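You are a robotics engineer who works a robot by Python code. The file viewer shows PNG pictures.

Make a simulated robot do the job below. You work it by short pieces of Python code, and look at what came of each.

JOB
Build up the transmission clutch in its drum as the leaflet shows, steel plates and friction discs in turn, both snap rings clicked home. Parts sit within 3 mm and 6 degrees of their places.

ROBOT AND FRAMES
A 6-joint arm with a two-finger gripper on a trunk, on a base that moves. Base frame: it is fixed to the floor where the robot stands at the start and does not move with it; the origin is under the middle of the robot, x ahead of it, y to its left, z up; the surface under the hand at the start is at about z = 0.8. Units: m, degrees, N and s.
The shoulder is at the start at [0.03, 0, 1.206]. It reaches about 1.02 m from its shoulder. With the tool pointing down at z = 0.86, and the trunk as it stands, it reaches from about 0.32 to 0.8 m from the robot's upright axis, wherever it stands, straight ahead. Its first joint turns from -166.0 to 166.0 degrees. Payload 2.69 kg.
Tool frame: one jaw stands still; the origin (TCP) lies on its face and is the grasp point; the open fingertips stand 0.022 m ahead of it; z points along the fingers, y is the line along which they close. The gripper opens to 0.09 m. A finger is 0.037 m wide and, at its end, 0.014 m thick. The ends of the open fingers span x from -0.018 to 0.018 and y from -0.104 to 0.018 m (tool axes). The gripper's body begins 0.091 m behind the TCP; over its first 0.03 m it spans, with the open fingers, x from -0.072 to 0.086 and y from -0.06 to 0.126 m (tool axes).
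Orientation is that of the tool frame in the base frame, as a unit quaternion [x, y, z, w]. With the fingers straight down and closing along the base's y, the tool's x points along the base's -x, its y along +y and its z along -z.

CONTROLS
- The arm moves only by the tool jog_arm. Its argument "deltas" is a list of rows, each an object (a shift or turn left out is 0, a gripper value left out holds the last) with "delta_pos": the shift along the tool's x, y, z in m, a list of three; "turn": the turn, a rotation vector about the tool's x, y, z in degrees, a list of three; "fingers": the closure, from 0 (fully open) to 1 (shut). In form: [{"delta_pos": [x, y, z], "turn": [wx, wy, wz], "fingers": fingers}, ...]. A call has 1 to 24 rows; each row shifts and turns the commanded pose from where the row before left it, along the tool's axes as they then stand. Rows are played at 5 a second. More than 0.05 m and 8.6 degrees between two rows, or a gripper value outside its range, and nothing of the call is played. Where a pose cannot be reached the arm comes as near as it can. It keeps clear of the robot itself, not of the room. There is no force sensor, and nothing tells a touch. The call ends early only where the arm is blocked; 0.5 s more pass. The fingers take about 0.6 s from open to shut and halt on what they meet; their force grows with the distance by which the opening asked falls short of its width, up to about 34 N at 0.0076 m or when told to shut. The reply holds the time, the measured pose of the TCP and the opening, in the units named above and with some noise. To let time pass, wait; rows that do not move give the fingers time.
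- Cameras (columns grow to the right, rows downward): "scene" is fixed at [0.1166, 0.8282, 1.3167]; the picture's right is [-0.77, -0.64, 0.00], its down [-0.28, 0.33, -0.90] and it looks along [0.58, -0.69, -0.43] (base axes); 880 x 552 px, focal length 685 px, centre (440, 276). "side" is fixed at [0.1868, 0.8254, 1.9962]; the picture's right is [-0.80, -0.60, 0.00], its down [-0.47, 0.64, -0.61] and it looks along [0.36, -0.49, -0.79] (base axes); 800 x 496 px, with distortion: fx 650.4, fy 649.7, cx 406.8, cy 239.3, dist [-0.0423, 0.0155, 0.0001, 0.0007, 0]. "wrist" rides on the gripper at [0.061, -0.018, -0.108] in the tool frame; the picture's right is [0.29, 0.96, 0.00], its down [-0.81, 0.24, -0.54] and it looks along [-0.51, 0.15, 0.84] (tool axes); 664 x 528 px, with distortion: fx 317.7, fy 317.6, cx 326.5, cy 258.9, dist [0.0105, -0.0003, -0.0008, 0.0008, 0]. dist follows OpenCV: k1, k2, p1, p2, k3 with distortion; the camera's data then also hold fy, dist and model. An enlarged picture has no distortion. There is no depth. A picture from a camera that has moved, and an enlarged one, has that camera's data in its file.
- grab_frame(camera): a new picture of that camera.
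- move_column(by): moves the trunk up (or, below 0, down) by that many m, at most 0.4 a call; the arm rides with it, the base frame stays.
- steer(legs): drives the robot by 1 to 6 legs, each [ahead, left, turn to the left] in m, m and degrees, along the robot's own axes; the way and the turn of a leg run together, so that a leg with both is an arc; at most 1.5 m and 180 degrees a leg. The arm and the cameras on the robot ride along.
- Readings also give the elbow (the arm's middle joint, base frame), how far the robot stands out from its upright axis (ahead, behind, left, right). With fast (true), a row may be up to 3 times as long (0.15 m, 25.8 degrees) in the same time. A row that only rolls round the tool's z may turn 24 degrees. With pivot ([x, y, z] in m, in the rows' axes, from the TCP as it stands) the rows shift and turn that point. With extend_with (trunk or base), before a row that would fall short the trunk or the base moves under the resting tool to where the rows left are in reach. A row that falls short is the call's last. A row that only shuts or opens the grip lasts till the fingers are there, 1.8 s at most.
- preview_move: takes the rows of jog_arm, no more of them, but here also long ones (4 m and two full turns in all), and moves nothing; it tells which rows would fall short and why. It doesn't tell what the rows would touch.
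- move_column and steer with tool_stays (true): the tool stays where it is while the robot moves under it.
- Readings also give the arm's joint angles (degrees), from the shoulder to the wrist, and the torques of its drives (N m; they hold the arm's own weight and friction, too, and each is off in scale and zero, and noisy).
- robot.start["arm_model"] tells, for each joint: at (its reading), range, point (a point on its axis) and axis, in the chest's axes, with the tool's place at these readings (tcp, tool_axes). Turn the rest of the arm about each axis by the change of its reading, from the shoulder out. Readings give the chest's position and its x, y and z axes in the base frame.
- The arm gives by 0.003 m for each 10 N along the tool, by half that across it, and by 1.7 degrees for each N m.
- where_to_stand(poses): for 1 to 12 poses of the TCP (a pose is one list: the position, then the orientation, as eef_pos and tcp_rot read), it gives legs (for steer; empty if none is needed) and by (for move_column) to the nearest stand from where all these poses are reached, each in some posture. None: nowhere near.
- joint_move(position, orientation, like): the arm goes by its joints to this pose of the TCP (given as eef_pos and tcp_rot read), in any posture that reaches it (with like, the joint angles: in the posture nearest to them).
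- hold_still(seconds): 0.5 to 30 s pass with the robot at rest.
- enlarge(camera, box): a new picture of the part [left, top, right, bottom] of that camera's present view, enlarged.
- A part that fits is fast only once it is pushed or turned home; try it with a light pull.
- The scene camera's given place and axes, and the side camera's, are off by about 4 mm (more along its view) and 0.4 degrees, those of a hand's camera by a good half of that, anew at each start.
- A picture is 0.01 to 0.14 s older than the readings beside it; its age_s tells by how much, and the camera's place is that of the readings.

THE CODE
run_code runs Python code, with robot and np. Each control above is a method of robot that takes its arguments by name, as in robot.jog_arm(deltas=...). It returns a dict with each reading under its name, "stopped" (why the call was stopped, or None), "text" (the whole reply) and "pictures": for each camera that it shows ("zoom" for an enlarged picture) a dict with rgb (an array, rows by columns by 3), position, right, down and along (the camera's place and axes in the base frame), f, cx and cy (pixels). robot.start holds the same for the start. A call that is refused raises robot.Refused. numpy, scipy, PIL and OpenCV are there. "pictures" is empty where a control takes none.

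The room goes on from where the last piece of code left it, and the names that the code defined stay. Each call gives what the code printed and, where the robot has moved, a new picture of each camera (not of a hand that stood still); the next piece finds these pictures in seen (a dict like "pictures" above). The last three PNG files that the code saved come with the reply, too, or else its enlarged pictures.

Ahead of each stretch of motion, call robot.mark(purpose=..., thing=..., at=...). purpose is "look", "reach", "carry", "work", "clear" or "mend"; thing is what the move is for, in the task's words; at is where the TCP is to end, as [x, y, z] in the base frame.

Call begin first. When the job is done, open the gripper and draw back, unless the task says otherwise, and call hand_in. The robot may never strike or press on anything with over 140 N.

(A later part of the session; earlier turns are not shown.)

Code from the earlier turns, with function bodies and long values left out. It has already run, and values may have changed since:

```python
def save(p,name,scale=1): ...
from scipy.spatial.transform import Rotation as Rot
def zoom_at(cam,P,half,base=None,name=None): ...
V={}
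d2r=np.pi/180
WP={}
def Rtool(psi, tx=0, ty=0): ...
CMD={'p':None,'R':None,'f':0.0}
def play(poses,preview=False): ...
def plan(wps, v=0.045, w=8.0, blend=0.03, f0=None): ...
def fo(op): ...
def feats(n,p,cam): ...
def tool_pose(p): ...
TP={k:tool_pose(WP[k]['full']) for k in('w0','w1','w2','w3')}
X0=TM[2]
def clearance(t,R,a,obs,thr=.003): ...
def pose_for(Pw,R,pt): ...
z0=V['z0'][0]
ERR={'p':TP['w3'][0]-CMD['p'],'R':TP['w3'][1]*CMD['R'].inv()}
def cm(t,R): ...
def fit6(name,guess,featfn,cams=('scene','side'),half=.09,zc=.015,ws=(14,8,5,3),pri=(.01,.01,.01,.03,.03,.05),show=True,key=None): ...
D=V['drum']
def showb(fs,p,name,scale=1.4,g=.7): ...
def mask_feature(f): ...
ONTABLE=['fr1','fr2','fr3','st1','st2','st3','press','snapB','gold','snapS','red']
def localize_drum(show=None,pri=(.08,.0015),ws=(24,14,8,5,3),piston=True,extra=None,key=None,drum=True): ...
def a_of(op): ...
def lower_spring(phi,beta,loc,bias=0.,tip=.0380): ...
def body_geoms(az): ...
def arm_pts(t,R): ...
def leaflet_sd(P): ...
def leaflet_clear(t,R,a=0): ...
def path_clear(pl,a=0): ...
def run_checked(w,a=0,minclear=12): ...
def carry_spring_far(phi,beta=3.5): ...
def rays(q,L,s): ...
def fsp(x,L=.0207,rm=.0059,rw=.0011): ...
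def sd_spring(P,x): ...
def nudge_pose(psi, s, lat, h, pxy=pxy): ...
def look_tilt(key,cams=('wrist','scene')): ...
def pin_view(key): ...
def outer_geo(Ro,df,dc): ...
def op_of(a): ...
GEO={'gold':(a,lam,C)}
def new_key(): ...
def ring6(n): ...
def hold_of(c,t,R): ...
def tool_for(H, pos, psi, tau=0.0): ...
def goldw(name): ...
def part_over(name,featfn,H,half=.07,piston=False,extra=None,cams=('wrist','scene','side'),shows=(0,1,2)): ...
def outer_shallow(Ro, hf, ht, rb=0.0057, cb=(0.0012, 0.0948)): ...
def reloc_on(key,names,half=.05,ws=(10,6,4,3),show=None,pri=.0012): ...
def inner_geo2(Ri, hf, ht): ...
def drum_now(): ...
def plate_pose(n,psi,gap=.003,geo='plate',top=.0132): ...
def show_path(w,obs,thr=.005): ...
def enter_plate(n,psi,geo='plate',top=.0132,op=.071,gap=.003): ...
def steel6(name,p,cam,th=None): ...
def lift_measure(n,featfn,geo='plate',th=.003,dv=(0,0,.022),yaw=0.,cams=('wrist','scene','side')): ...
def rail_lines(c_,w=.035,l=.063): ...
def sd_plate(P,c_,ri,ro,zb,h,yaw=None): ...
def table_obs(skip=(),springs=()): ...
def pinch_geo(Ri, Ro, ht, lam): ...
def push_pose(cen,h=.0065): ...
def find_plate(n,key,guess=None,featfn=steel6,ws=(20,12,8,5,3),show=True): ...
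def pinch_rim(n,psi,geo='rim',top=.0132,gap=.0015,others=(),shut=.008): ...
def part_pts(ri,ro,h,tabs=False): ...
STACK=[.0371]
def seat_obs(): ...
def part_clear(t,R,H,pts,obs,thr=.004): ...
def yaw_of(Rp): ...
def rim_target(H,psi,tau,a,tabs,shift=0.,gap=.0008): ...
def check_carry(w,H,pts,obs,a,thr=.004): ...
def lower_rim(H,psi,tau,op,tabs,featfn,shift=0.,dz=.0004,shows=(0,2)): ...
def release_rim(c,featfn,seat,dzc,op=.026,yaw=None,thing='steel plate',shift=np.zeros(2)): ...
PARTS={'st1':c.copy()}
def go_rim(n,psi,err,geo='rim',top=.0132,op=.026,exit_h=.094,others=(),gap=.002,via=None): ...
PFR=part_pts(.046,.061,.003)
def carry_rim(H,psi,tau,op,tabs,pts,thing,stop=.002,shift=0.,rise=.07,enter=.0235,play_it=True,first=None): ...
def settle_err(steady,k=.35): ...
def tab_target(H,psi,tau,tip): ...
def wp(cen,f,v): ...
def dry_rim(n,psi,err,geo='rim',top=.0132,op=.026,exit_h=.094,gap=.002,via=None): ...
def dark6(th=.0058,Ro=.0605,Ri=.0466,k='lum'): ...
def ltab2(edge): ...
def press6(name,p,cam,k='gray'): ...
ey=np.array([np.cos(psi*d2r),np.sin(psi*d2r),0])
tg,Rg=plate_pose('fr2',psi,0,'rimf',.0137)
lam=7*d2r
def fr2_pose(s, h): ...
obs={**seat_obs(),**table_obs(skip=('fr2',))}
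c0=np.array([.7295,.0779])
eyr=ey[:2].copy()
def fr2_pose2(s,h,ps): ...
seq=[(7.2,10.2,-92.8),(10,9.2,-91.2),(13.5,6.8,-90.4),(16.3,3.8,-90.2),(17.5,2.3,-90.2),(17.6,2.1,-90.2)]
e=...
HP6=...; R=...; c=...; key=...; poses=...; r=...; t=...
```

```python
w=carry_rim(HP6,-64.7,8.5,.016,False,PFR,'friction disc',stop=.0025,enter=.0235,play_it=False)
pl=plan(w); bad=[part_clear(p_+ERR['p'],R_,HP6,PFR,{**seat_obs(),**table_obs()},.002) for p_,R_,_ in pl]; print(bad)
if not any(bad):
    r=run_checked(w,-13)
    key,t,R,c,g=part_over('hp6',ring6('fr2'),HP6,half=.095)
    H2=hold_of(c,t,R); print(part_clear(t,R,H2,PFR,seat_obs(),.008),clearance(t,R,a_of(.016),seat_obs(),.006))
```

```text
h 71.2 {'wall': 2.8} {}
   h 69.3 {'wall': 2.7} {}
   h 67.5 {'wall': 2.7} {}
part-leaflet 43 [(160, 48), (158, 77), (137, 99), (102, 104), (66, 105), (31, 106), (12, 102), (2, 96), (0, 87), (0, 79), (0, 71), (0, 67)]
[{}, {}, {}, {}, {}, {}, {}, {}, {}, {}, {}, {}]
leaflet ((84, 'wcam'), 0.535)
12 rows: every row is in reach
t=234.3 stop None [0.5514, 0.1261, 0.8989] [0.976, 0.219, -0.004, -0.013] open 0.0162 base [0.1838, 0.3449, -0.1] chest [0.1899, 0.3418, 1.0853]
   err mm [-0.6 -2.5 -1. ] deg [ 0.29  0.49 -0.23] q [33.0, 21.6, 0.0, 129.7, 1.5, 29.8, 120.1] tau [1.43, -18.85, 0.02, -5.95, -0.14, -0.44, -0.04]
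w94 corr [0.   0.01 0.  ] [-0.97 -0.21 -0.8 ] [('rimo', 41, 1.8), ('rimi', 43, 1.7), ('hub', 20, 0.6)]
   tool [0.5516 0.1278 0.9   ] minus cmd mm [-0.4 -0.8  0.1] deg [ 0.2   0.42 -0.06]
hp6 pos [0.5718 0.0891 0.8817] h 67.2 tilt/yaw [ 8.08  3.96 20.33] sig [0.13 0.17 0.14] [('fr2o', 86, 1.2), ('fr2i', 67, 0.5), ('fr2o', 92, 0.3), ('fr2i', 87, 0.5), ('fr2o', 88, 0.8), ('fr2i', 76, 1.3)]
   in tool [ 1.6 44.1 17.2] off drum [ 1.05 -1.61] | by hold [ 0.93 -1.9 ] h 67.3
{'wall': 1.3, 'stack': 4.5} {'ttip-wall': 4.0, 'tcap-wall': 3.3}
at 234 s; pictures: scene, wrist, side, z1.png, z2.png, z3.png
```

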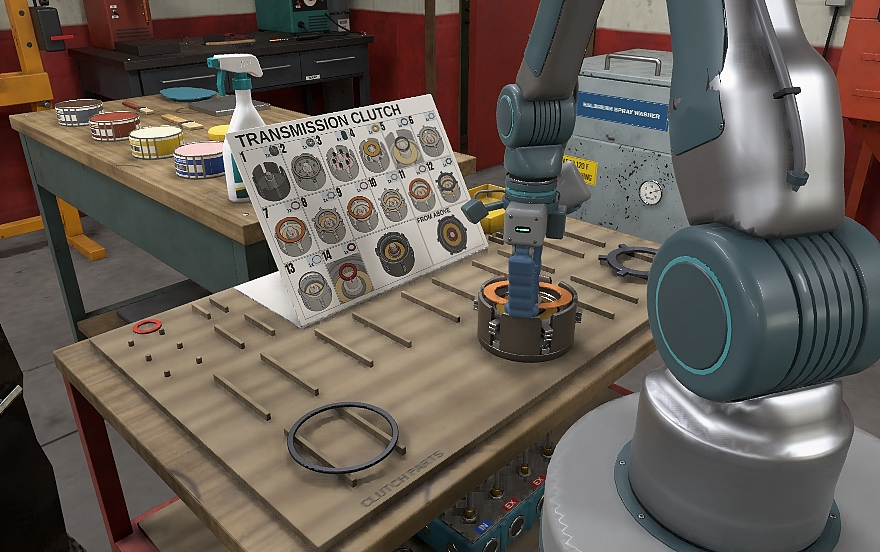

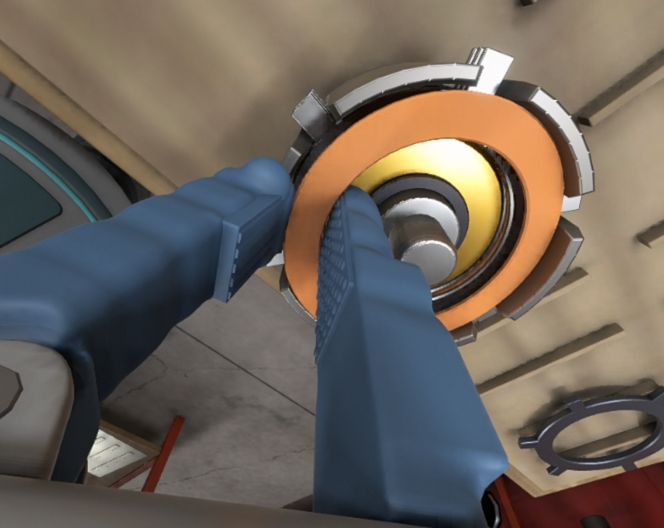

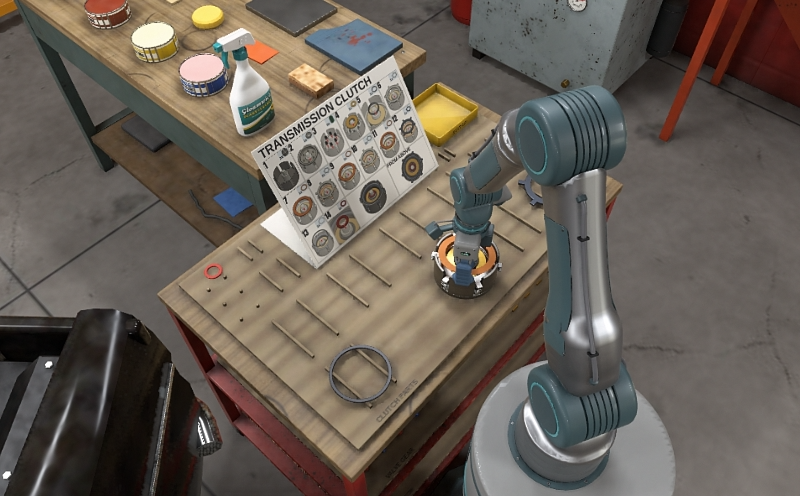

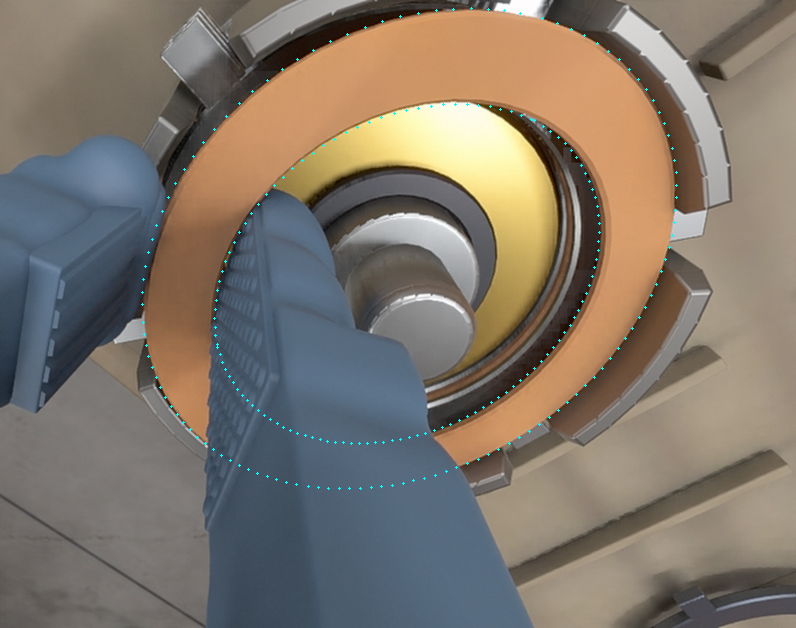

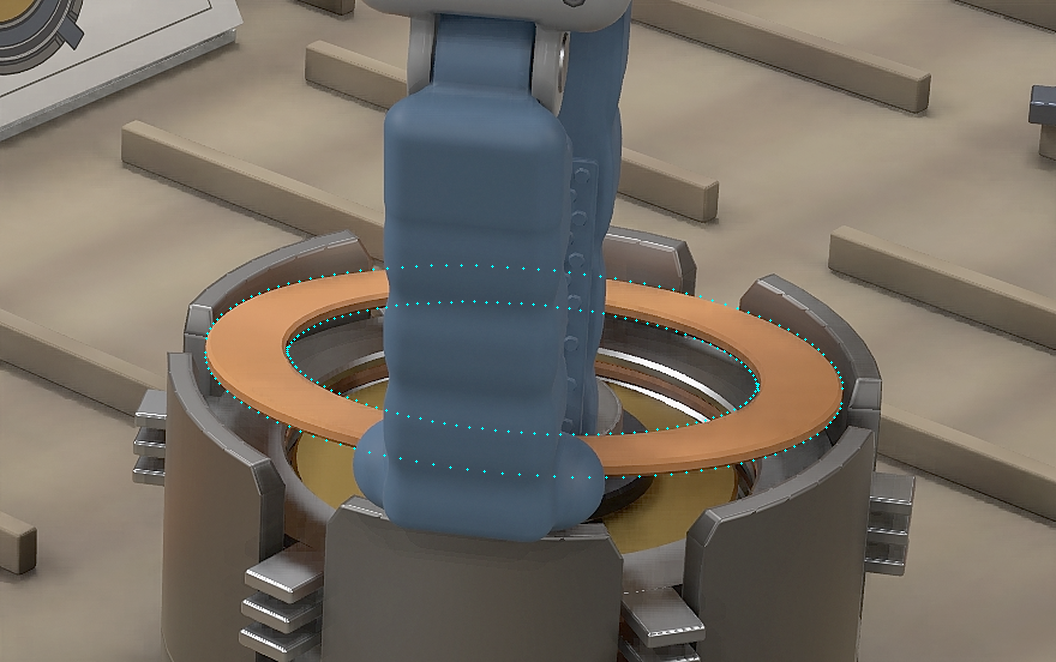

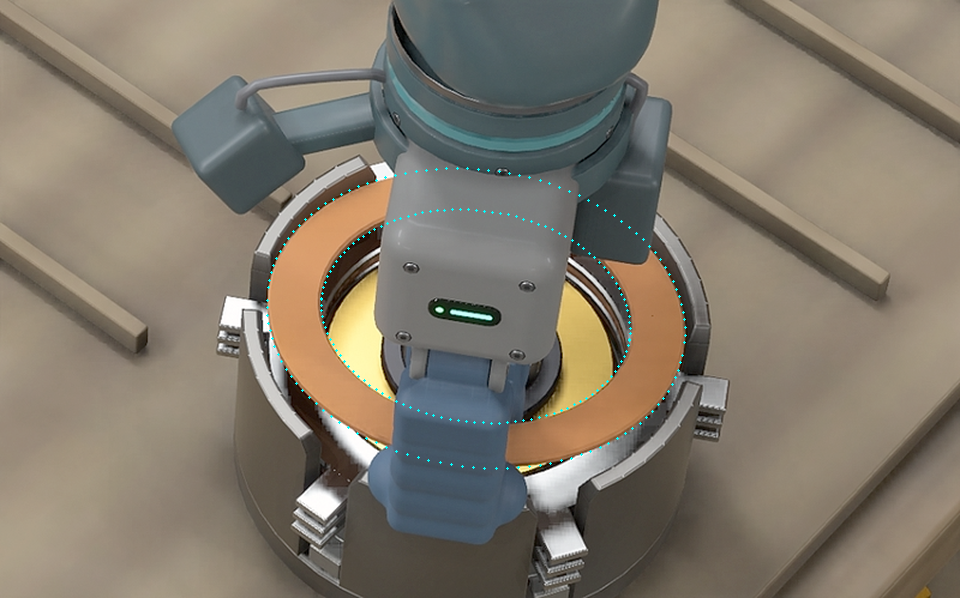

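```python
e_=np.array([np.cos(-64.7*d2r),np.sin(-64.7*d2r)])
c=release_rim(c,ring6('fr2'),.0532,.002,thing='friction disc',shift=.0004*e_)
print((c[2]-z0)*1000, c[3:]/d2r)
```

```text
t=235.0 stop None [0.5509, 0.1292, 0.898] [0.975, 0.22, -0.003, -0.014] open 0.0162 base [0.1838, 0.3448, -0.1] chest [0.1901, 0.3418, 1.0853]
   err mm [-0.4 -0.5  0.1] deg [ 0.43  0.41 -0.09] q [32.9, 21.8, 0.0, 130.0, 1.5, 29.4, 120.1] tau [1.52, -18.88, -0.06, -5.3, -0.16, -0.1, -0.07]
t=235.8 stop None [0.5512, 0.129, 0.8978] [0.975, 0.22, 0.001, -0.015] open 0.0258 base [0.1838, 0.3448, -0.1] chest [0.1901, 0.3418, 1.0854]
   err mm [-0.1 -0.7 -0.1] deg [ 0.64 -0.02 -0.1 ] q [33.2, 21.8, 0.0, 130.0, 2.5, 29.3, 118.9] tau [1.63, -18.53, -0.16, -4.93, -0.17, -0.04, -0.08]
w95 corr [ 0.  0. -0.] [-0.64  0.37  0.18] [('rimo', 52, 0.6), ('rimi', 55, 0.2), ('hub', 16, 2.2)]
   tool [0.5507 0.1299 0.8976] minus cmd mm [-0.6  0.2 -0.3] deg [ 0.64 -0.   -0.12]
hp6 pos [0.5704 0.0911 0.8674] h 52.9 tilt/yaw [-0.16 -0.02 25.28] sig [0.13 0.16 0.19] [('fr2o', 79, 1.0), ('fr2i', 73, 1.0), ('fr2o', 54, 0.7), ('fr2i', 71, 0.8), ('fr2o', 58, 0.5), ('fr2i', 74, 0.8)]
off [-0.426   0.4161]
52.92640608934129 [-0.1561 -0.02   25.283 ]
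at 236 s; pictures: scene, wrist, side, z1.png, z2.png, z3.png
```

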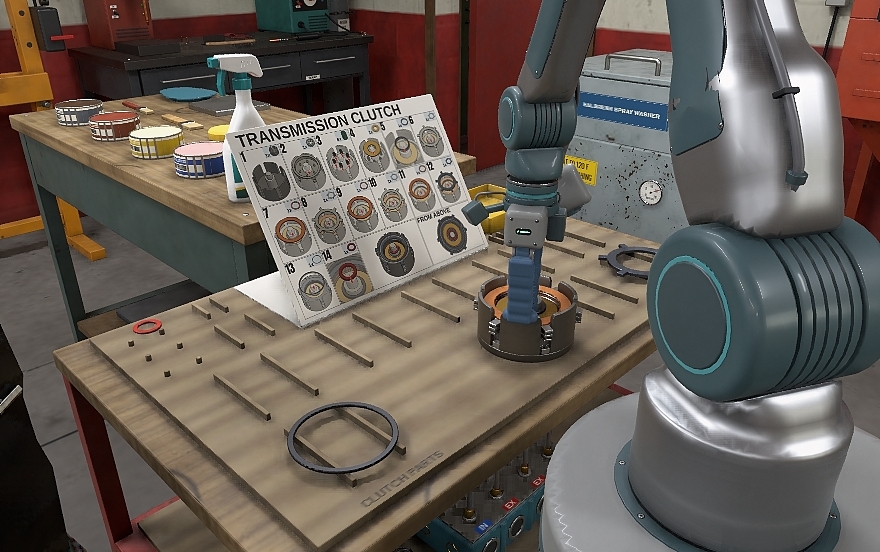

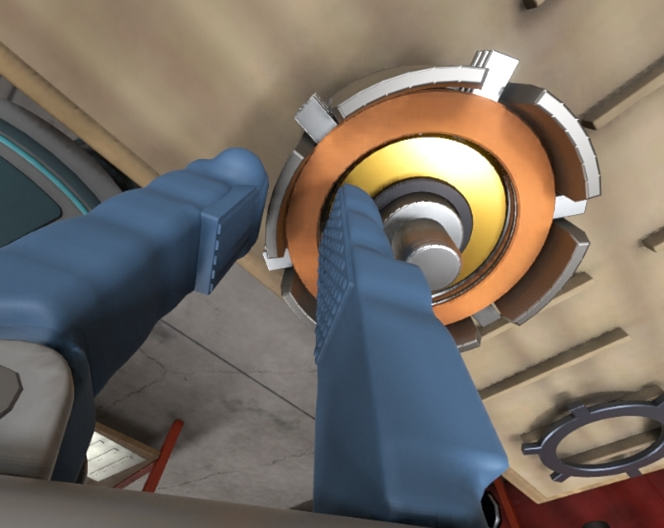

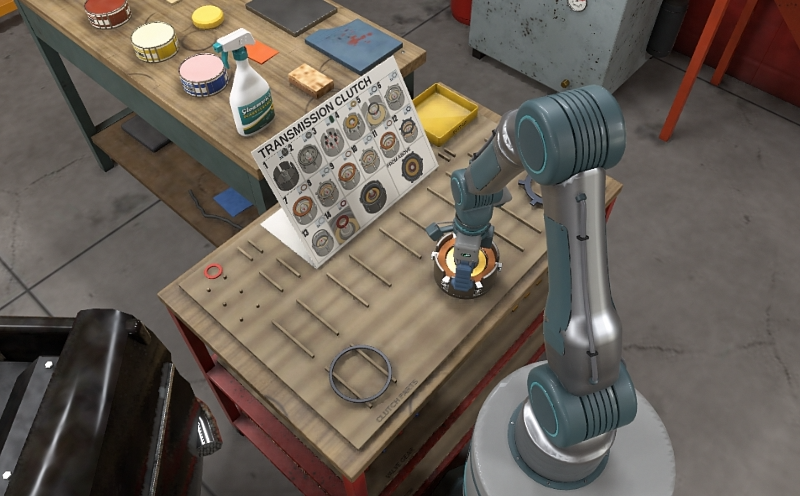

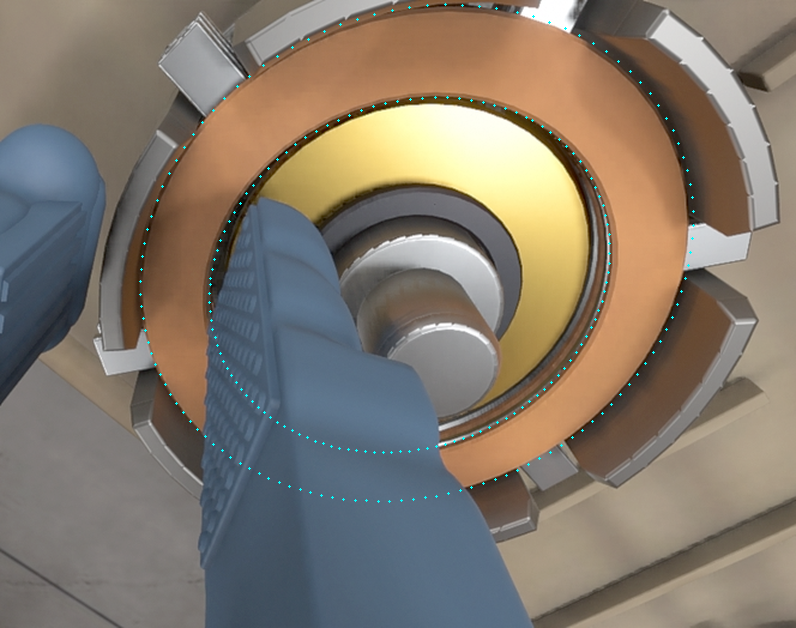

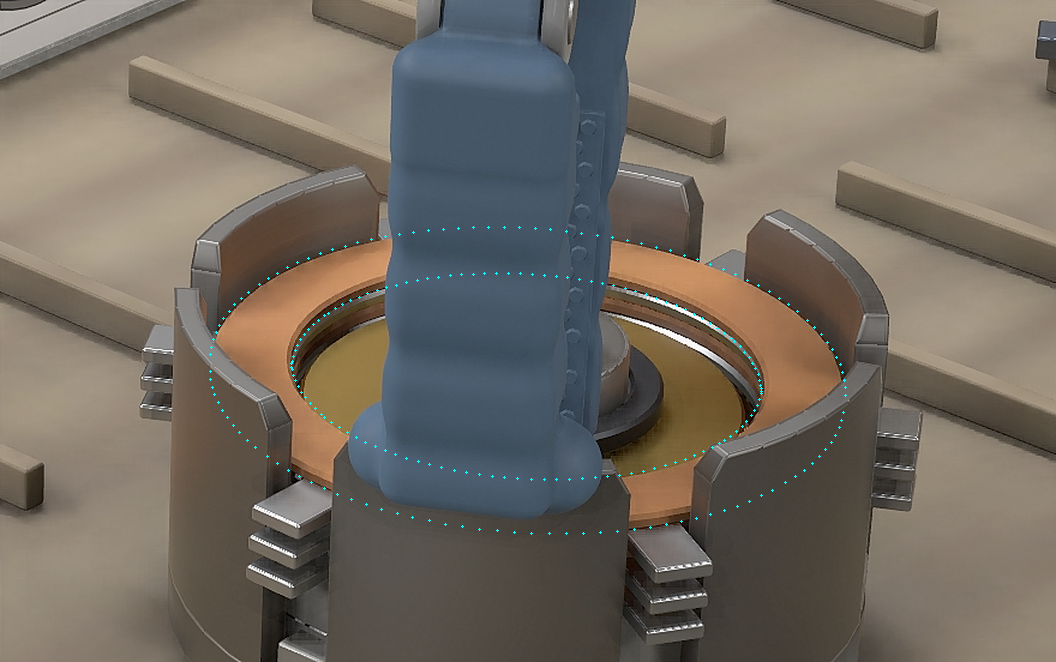

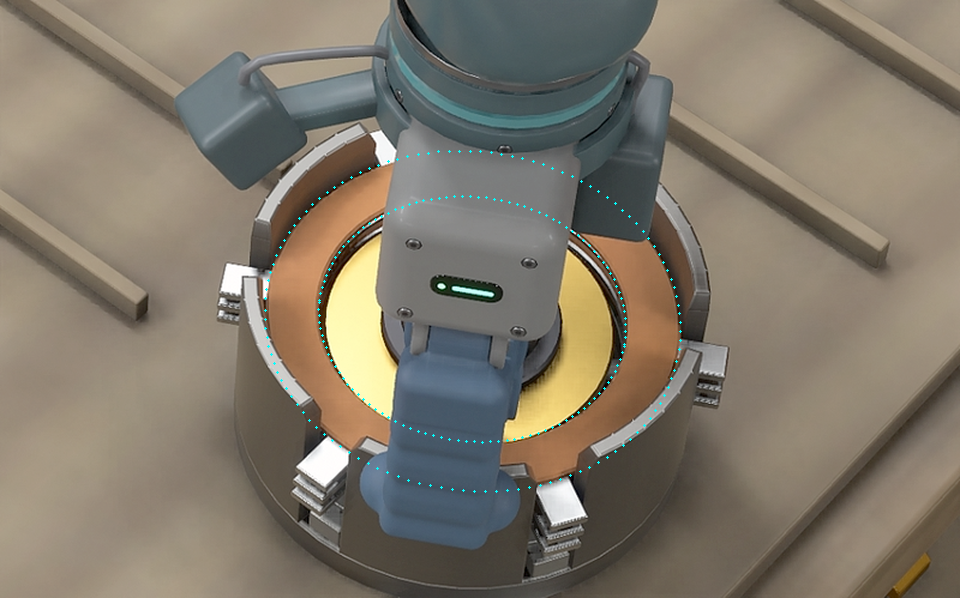

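```python
STACK.append(.0566); PARTS['fr2']=c.copy()
feats0=feats
def feats(n,p,cam):
    return press6('pr6',p,cam,'dark') if n=='press' else feats0(n,p,cam)
V['press'][:2]=V['pr6'][:2]; V['pr6'][2:5]=[z0+.0102,0,0]; print(V['pr6'],V['dp2'])
dry_rim('press',-4.7,(-.002,.0015,.0003),top=.0159,via=.55)
save(zoom_at('side',np.r_[V['press'][:2],z0+.012],.1),'z1.png')
```

```text
[ 0.5433 -0.2369  0.8247  0.      0.      0.4401] [0.0612 0.0459 0.0058 0.0758 0.0058]
[76, 93, 93, 93, 92, 92, 91, 89, 79, 67, 56, 44, 31, 24]
((236, 'gray'), 0.628)
14 rows: every row is in reach
at grip {'fpad-press': 1.8, 'fpad-board': 4.6, 'fbody-press': 3.3} [ 0.5007 -0.2341  0.8391]
at 236 s; pictures: scene, wrist, side, z1.png
```

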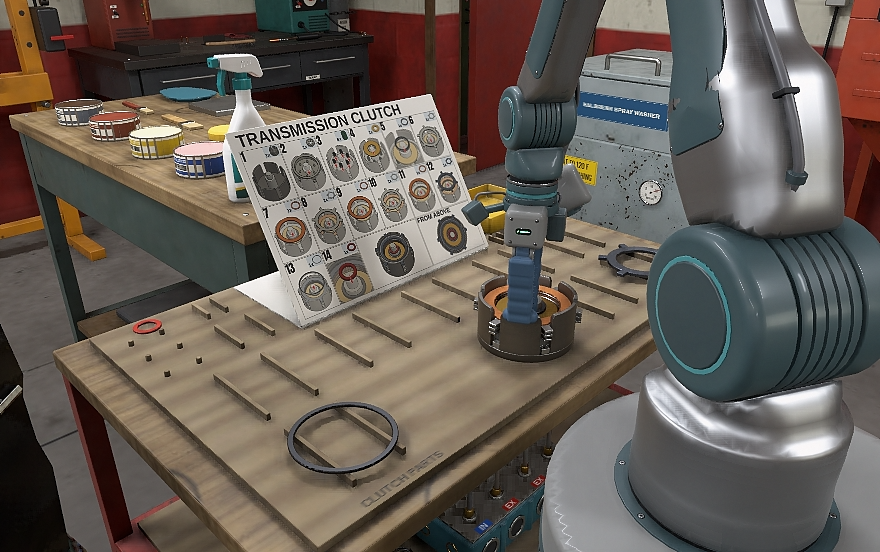

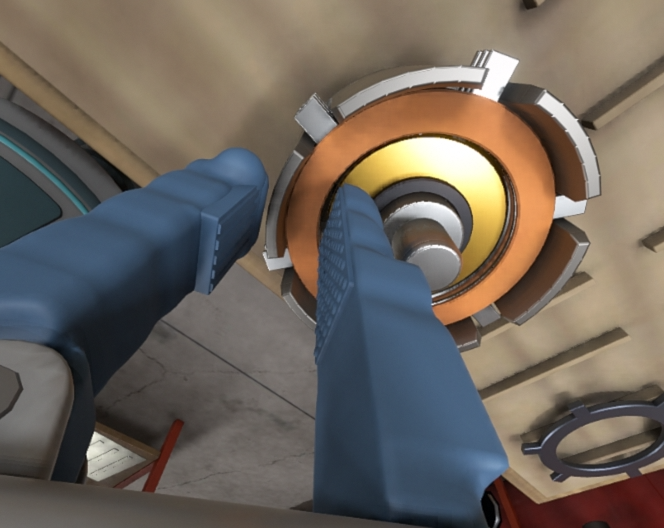

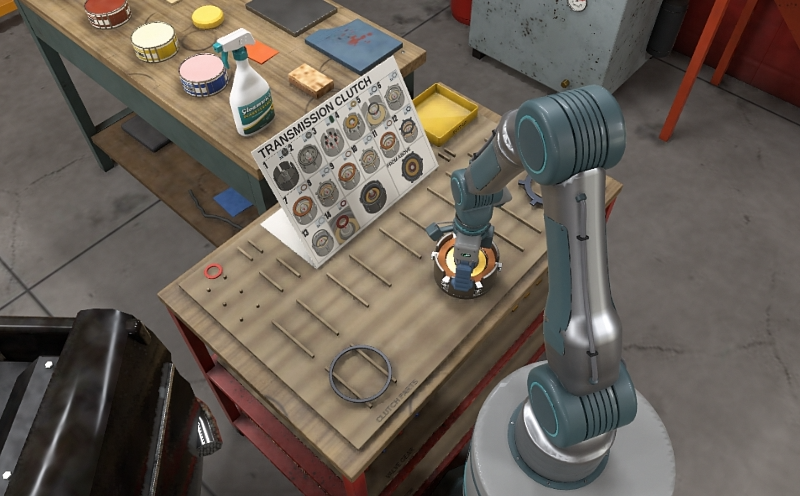

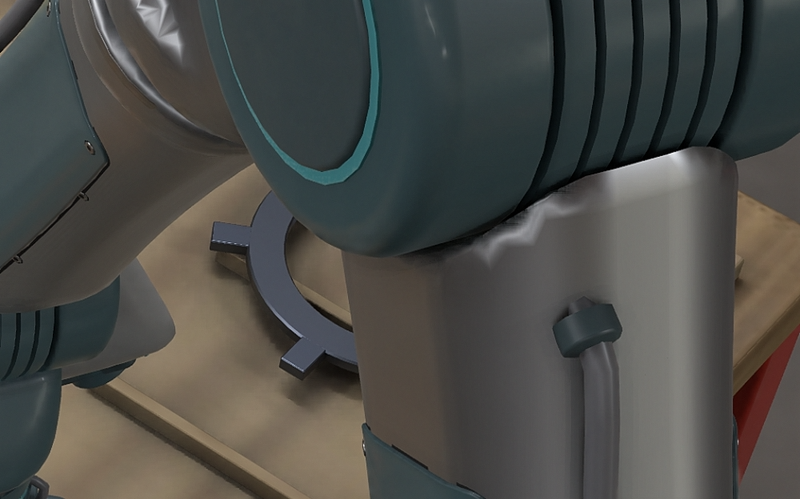

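```python
key=go_rim('press',-4.7,(-.002,.0015,.0003),top=.0159,via=.55)
t,R=TP[key]
fs=[mask_feature(f) for f in feats('press',WP[key]['press'],'wrist')]; showb(fs,WP[key]['press'],'z1.png',1.3)
```

```text
[76, 93, 93, 93, 92, 92, 91, 89, 79, 67, 56, 44, 31, 24]
leaflet ((236, 'gray'), 0.628)
14 rows: every row is in reach
t=238.9 stop None [0.5041, -0.2362, 0.8554] [0.732, 0.678, 0.047, 0.041] open 0.0258 base [0.1838, 0.3449, -0.1] chest [0.1871, 0.3398, 1.085]
   err mm [ 1.4 -0.6 -2.4] deg [ 0.45 -0.07  0.21] q [65.9, 48.9, 0.0, 84.5, 9.6, 44.1, 21.6] tau [1.98, -31.44, -0.26, -7.75, 0.09, -0.15, -0.04]
w96 corr [-0.08 -0.71 -0.36] [('po', 38, 0.2), ('pi', 69, 0.2), ('t0', 14, 0.4), ('t1', 16, 0.2), ('t2', 16, 0.2)]
minus cmd [ 2.1039  0.9811 -1.9819]
part vs hover pose [-0.2 -5.8 -2.7]
at 239 s; pictures: scene, wrist, side, z1.png
```

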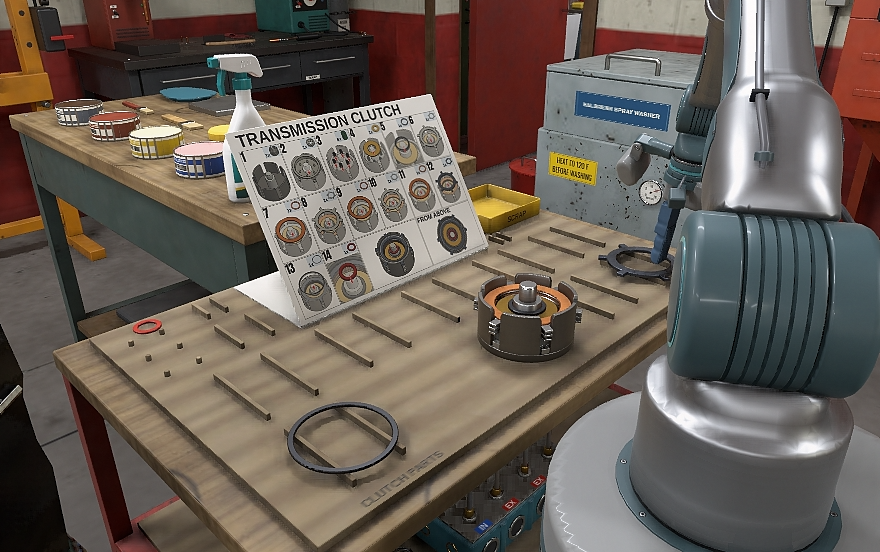

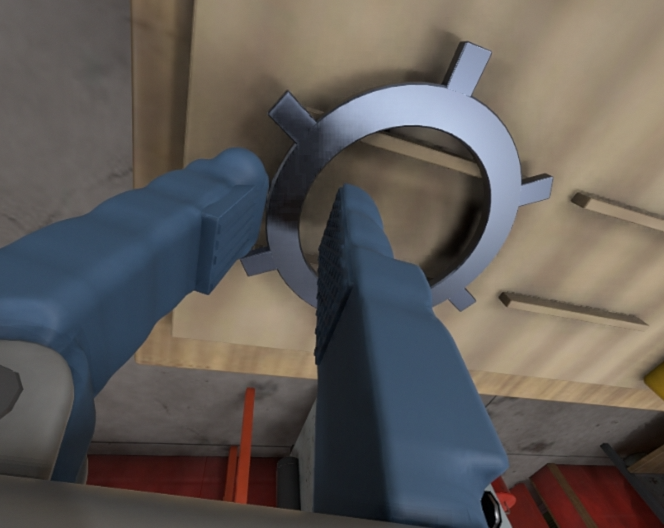

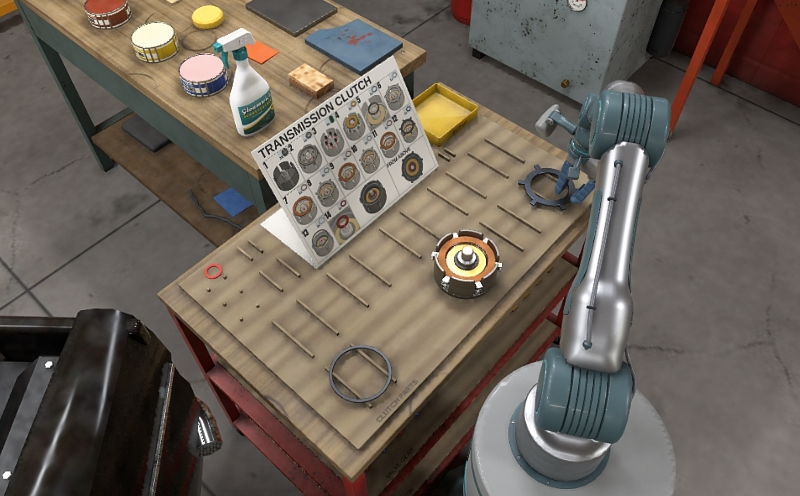

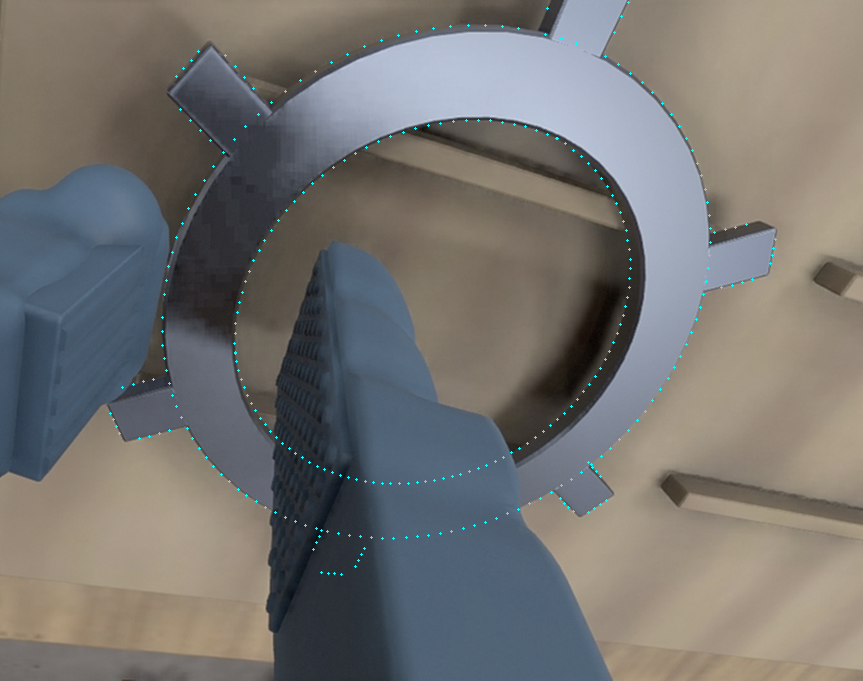

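```python
M_=Rot.from_rotvec(np.array([.35,0,.3])*d2r); CMD['R']=M_*CMD['R']; ERR['R']=R*CMD['R'].inv(); print(ERR['R'].as_rotvec()/d2r)
CMD['p']=t-np.array([-.0018,.0006,0]); ERR['p']=np.array([-.0018,.0012,.0007])
r=pinch_rim('press',-4.7,'rim',.0159,.0018)
```

```text
[ 0.2909 -0.0532 -0.1138]
corr [ -4.3  -0.1 -17.4]
t=240.1 stop None [0.4991, -0.2381, 0.8385] [0.735, 0.675, 0.038, 0.045] open 0.0258 base [0.1838, 0.3448, -0.1] chest [0.187, 0.3397, 1.085]
   err mm [-3.2 -2.8  0.1] deg [ 0.03  0.22 -0.3 ] q [66.0, 50.0, 0.0, 85.5, 8.8, 41.2, 22.3] tau [1.78, -30.55, -0.18, -7.8, 0.03, -0.21, -0.09]
w97 corr [ 0.53 -2.21 -1.53] [('po', 50, 0.2), ('pi', 54, 0.3), ('t0', 16, 0.3), ('t1', 16, 0.2), ('t2', 16, 0.2)]
minus cmd [-2.6346 -0.9531 -0.3408]
part vs grip pose mm [ 2.4 -1.  -1.2]
t=241.1 stop None [0.4981, -0.2359, 0.8376] [0.734, 0.676, 0.039, 0.048] open 0.0166 base [0.1838, 0.3449, -0.1] chest [0.1869, 0.3398, 1.085]
   err mm [-3.7 -0.7 -1.5] deg [-0.15 -0.1  -0.15] q [66.1, 49.8, 0.0, 86.1, 9.2, 40.4, 21.7] tau [1.6, -31.48, 0.0, -7.61, 0.15, -0.37, -0.1]
at 241 s; pictures: scene, wrist, side, 953_zoom.png
```

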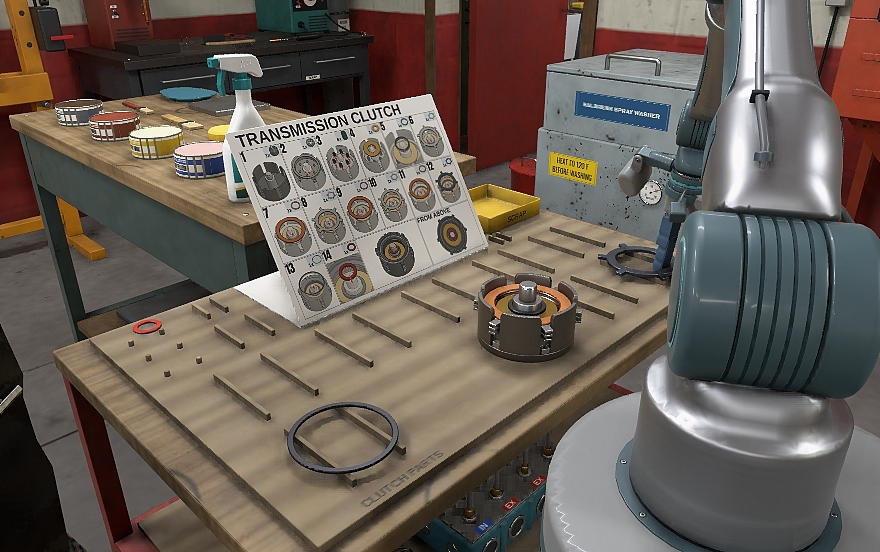

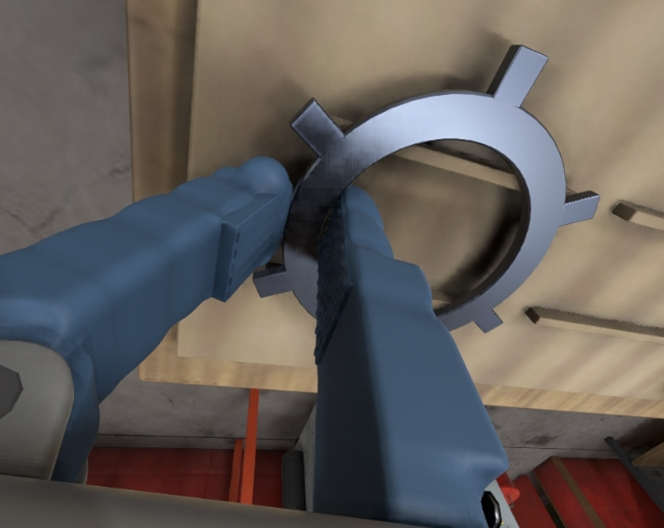

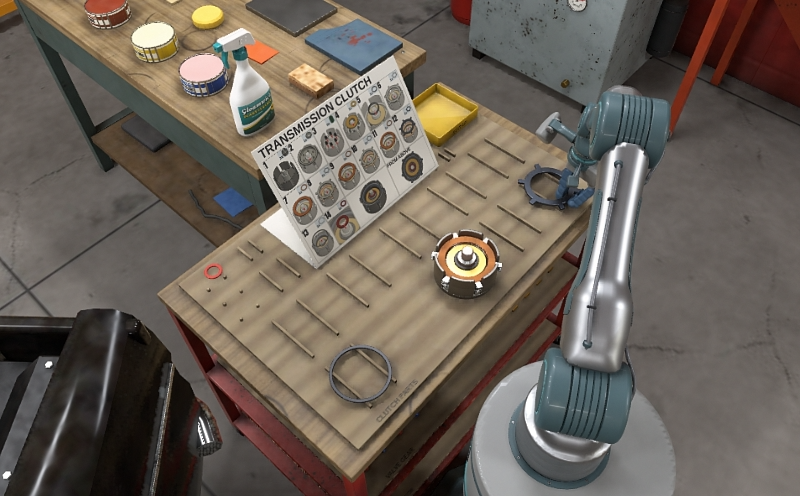

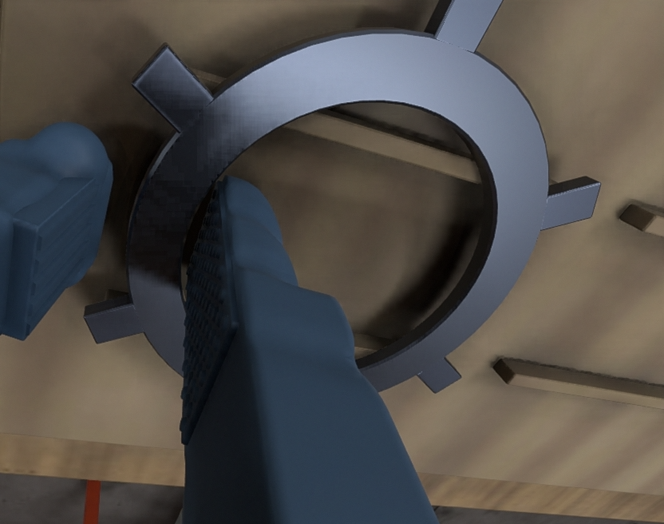

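```python
robot.mark(purpose='carry',thing='pressure plate',at=[float(v) for v in np.r_[D[:2],z0+.07]])
p1=CMD['p'].copy(); dv=np.array([0,.004,.022]); r=play([(p1+[0,0,.003],CMD['R'],None),(p1+dv*[.2,.2,.5],CMD['R'],None),(p1+dv,CMD['R'],None)])
ONTABLE.remove('press'); key=new_key(); t,R=tool_pose(WP[key]['full']); TP[key]=(t,R)
pd6=lambda n,p,cam:press6(n,p,cam,'dark')
c,fs,pics=fit6('hp6',np.r_[t+R.apply(GEO['rim'][2]+[0,.001,0])-[0,0,.0058],0,0,27*d2r],pd6,cams=('wrist',),half=.095,zc=0,key=key,ws=(16,12,8,5,3),show=False)
showb(fs,pics[0],'z1.png',1.2); HP6=hold_of(c,t,R); print('in tool',(HP6['p']*1000).round(1),'open',r['opening'])
PPR=part_pts(.046,.0612,.0058,True)
for tau in (4,5,6,7,8):
    tf,Rf,ps=rim_target(HP6,-4.7,tau,a_of(.0166),True)
    W=tf+Rf.apply(HP6['p']+HP6['R'].apply(PPR)); print(tau,'psi %.1f'%ps,'low %.1f high %.1f'%((W[:,2].min()-z0)*1000,(W[:,2].max()-z0)*1000),'centre h %.1f'%(((tf+Rf.apply(HP6['p']))[2]-z0)*1000),part_clear(tf,Rf,HP6,PPR,seat_obs(),.005),clearance(tf,Rf,a_of(.0166),seat_obs(),.005))
```

```text
t=242.3 stop None [0.4982, -0.2346, 0.8608] [0.735, 0.676, 0.038, 0.045] open 0.0166 base [0.1838, 0.3448, -0.1] chest [0.1871, 0.3395, 1.085]
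   err mm [-3.6 -3.4 -0.3] deg [ 0.03  0.22 -0.22] q [65.9, 47.5, 0.0, 86.4, 8.6, 42.7, 22.6] tau [2.16, -32.21, -0.31, -8.82, 0.23, -0.19, -0.09]
hp6 pos [ 0.5456 -0.2358  0.8473] h 32.8 tilt/yaw [ 0.4   0.52 24.08] sig [0.17 0.11 0.26] [('po', 62, 0.2), ('pi', 72, 0.0), ('t0', 16, 0.3), ('t1', 15, 0.2), ('t2', 15, 0.2)]
in tool [ 1.5 43.7 19.2] open 0.0166
4 psi -3.7 low 63.7 high 79.1 centre h 68.5 {'wall': 1.3} {'tpad-wall': 4.9, 'ttip-wall': 1.6, 'tcap-wall': 0.8}
5 psi -3.7 low 61.3 high 79.1 centre h 67.3 {'wall': 1.3} {'tpad-wall': 4.9, 'ttip-wall': 1.6, 'tcap-wall': 0.8}
6 psi -3.7 low 58.9 high 79.1 centre h 66.1 {'wall': 1.2, 'stack': 3.1} {'tpad-wall': 4.9, 'ttip-wall': 1.5, 'tcap-wall': 0.8}
7 psi -3.7 low 56.5 high 79.1 centre h 64.9 {'wall': 0.7, 'stack': 0.8} {'tpad-wall': 4.9, 'ttip-wall': 1.4, 'tcap-wall': 0.8}
8 psi -3.7 low 54.1 high 79.1 centre h 63.7 {'wall': 0.6, 'stack': -0.9} {'tpad-wall': 4.9, 'ttip-wall': 1.4, 'tcap-wall': 0.7}
at 242 s; pictures: scene, wrist, side, z1.png
```

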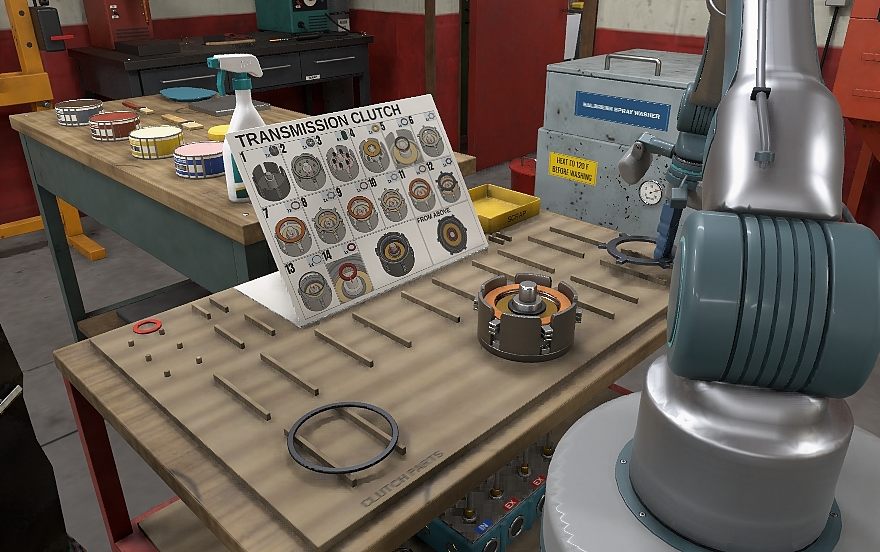

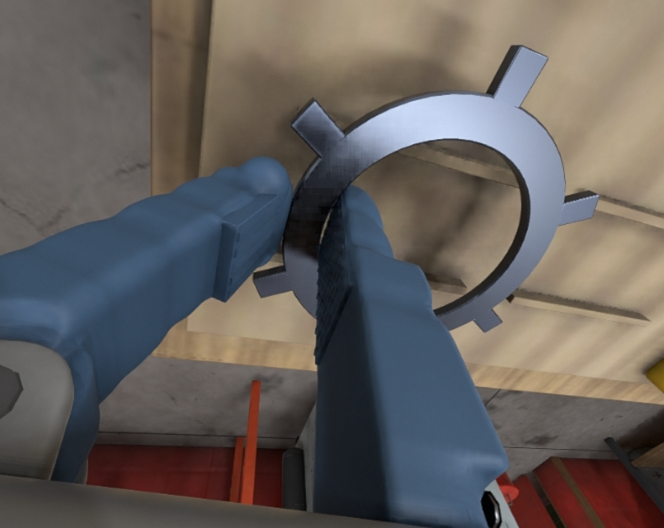

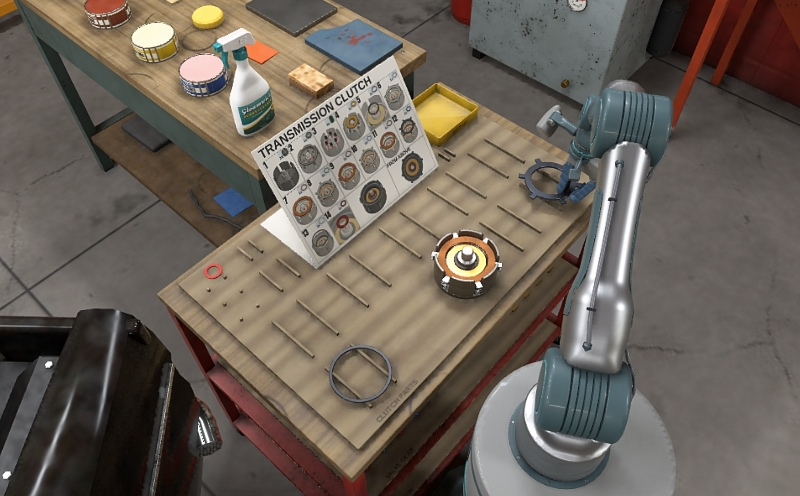

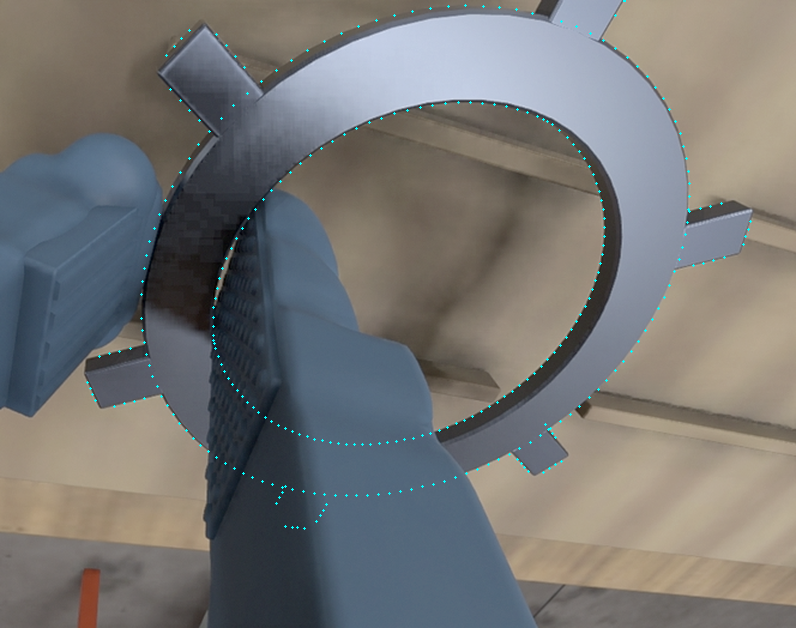

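```python
w=carry_rim(HP6,-4.7,6.,.0166,True,PPR,'pressure plate',stop=.020,enter=.020,play_it=False)
pl=plan(w); bad=[part_clear(p_+ERR['p'],R_,HP6,PPR,{**seat_obs(),**table_obs()},.006) for p_,R_,_ in pl]; print(bad)
if not any(bad):
    r=run_checked(w,-13)
    key,t,R,c,g=part_over('hp6',pd6,HP6,half=.095)
    print('yaw vs slots',(((c[5]-D[2]+np.pi/6)%(np.pi/3))-np.pi/6)/d2r)
```

```text
part-leaflet 183 [(319, 44), (298, 60), (261, 70), (224, 78), (186, 87), (149, 98), (111, 104), (72, 105), (34, 106), (11, 101), (1, 91), (0, 86)]
[{}, {}, {}, {}, {}, {}, {}, {}, {}, {}, {}, {}]
leaflet ((235, 'gray'), 0.617)
12 rows: every row is in reach
t=245.0 stop None [0.5261, 0.0904, 0.9172] [0.728, 0.686, 0.004, 0.01] open 0.0166 base [0.1838, 0.3448, -0.1] chest [0.1891, 0.3419, 1.086]
   err mm [-1.8 -0.5 -1.4] deg [-0.09  0.22 -0.04] q [39.3, 18.4, 0.0, 130.8, 0.8, 29.4, 53.3] tau [2.21, -19.77, -0.3, -6.89, 0.01, -0.15, -0.12]
w99 corr [0. 0. 0.] [-0.11  0.06  0.67] [('rimo', 26, 1.0), ('rimi', 21, 0.2), ('hub', 23, 2.2)]
   tool [0.5261 0.0905 0.9171] minus cmd mm [-1.9 -0.4 -1.4] deg [ 0.02  0.18 -0.1 ]
hp6 pos [0.5702 0.0892 0.8987] h 84.2 tilt/yaw [ 0.44  6.22 25.41] sig [0.1  0.1  0.12] [('po', 61, 0.2), ('pi', 62, 0.2), ('t0', 15, 0.3), ('t1', 15, 0.2), ('t2', 14, 0.4), ('po', 51, 0.0), ('pi', 47, 0.2), ('t0', 14, 0.0), ('t1', 15, 0.0), ('t2', 7, 0.2), ('po', 59, 0.3), ('pi', 40, 0.1), ('t0', 13, 0.3), ('t1', 16, 0.5), ('t2', 15, 0.5)]
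   in tool [ 1.4 43.8 19.4] off drum [-0.59 -1.51] | by hold [-0.61 -1.51] h 84.3
yaw vs slots 0.1150219083853027
at 245 s; pictures: scene, wrist, side, z1.png, z2.png, z3.png
```

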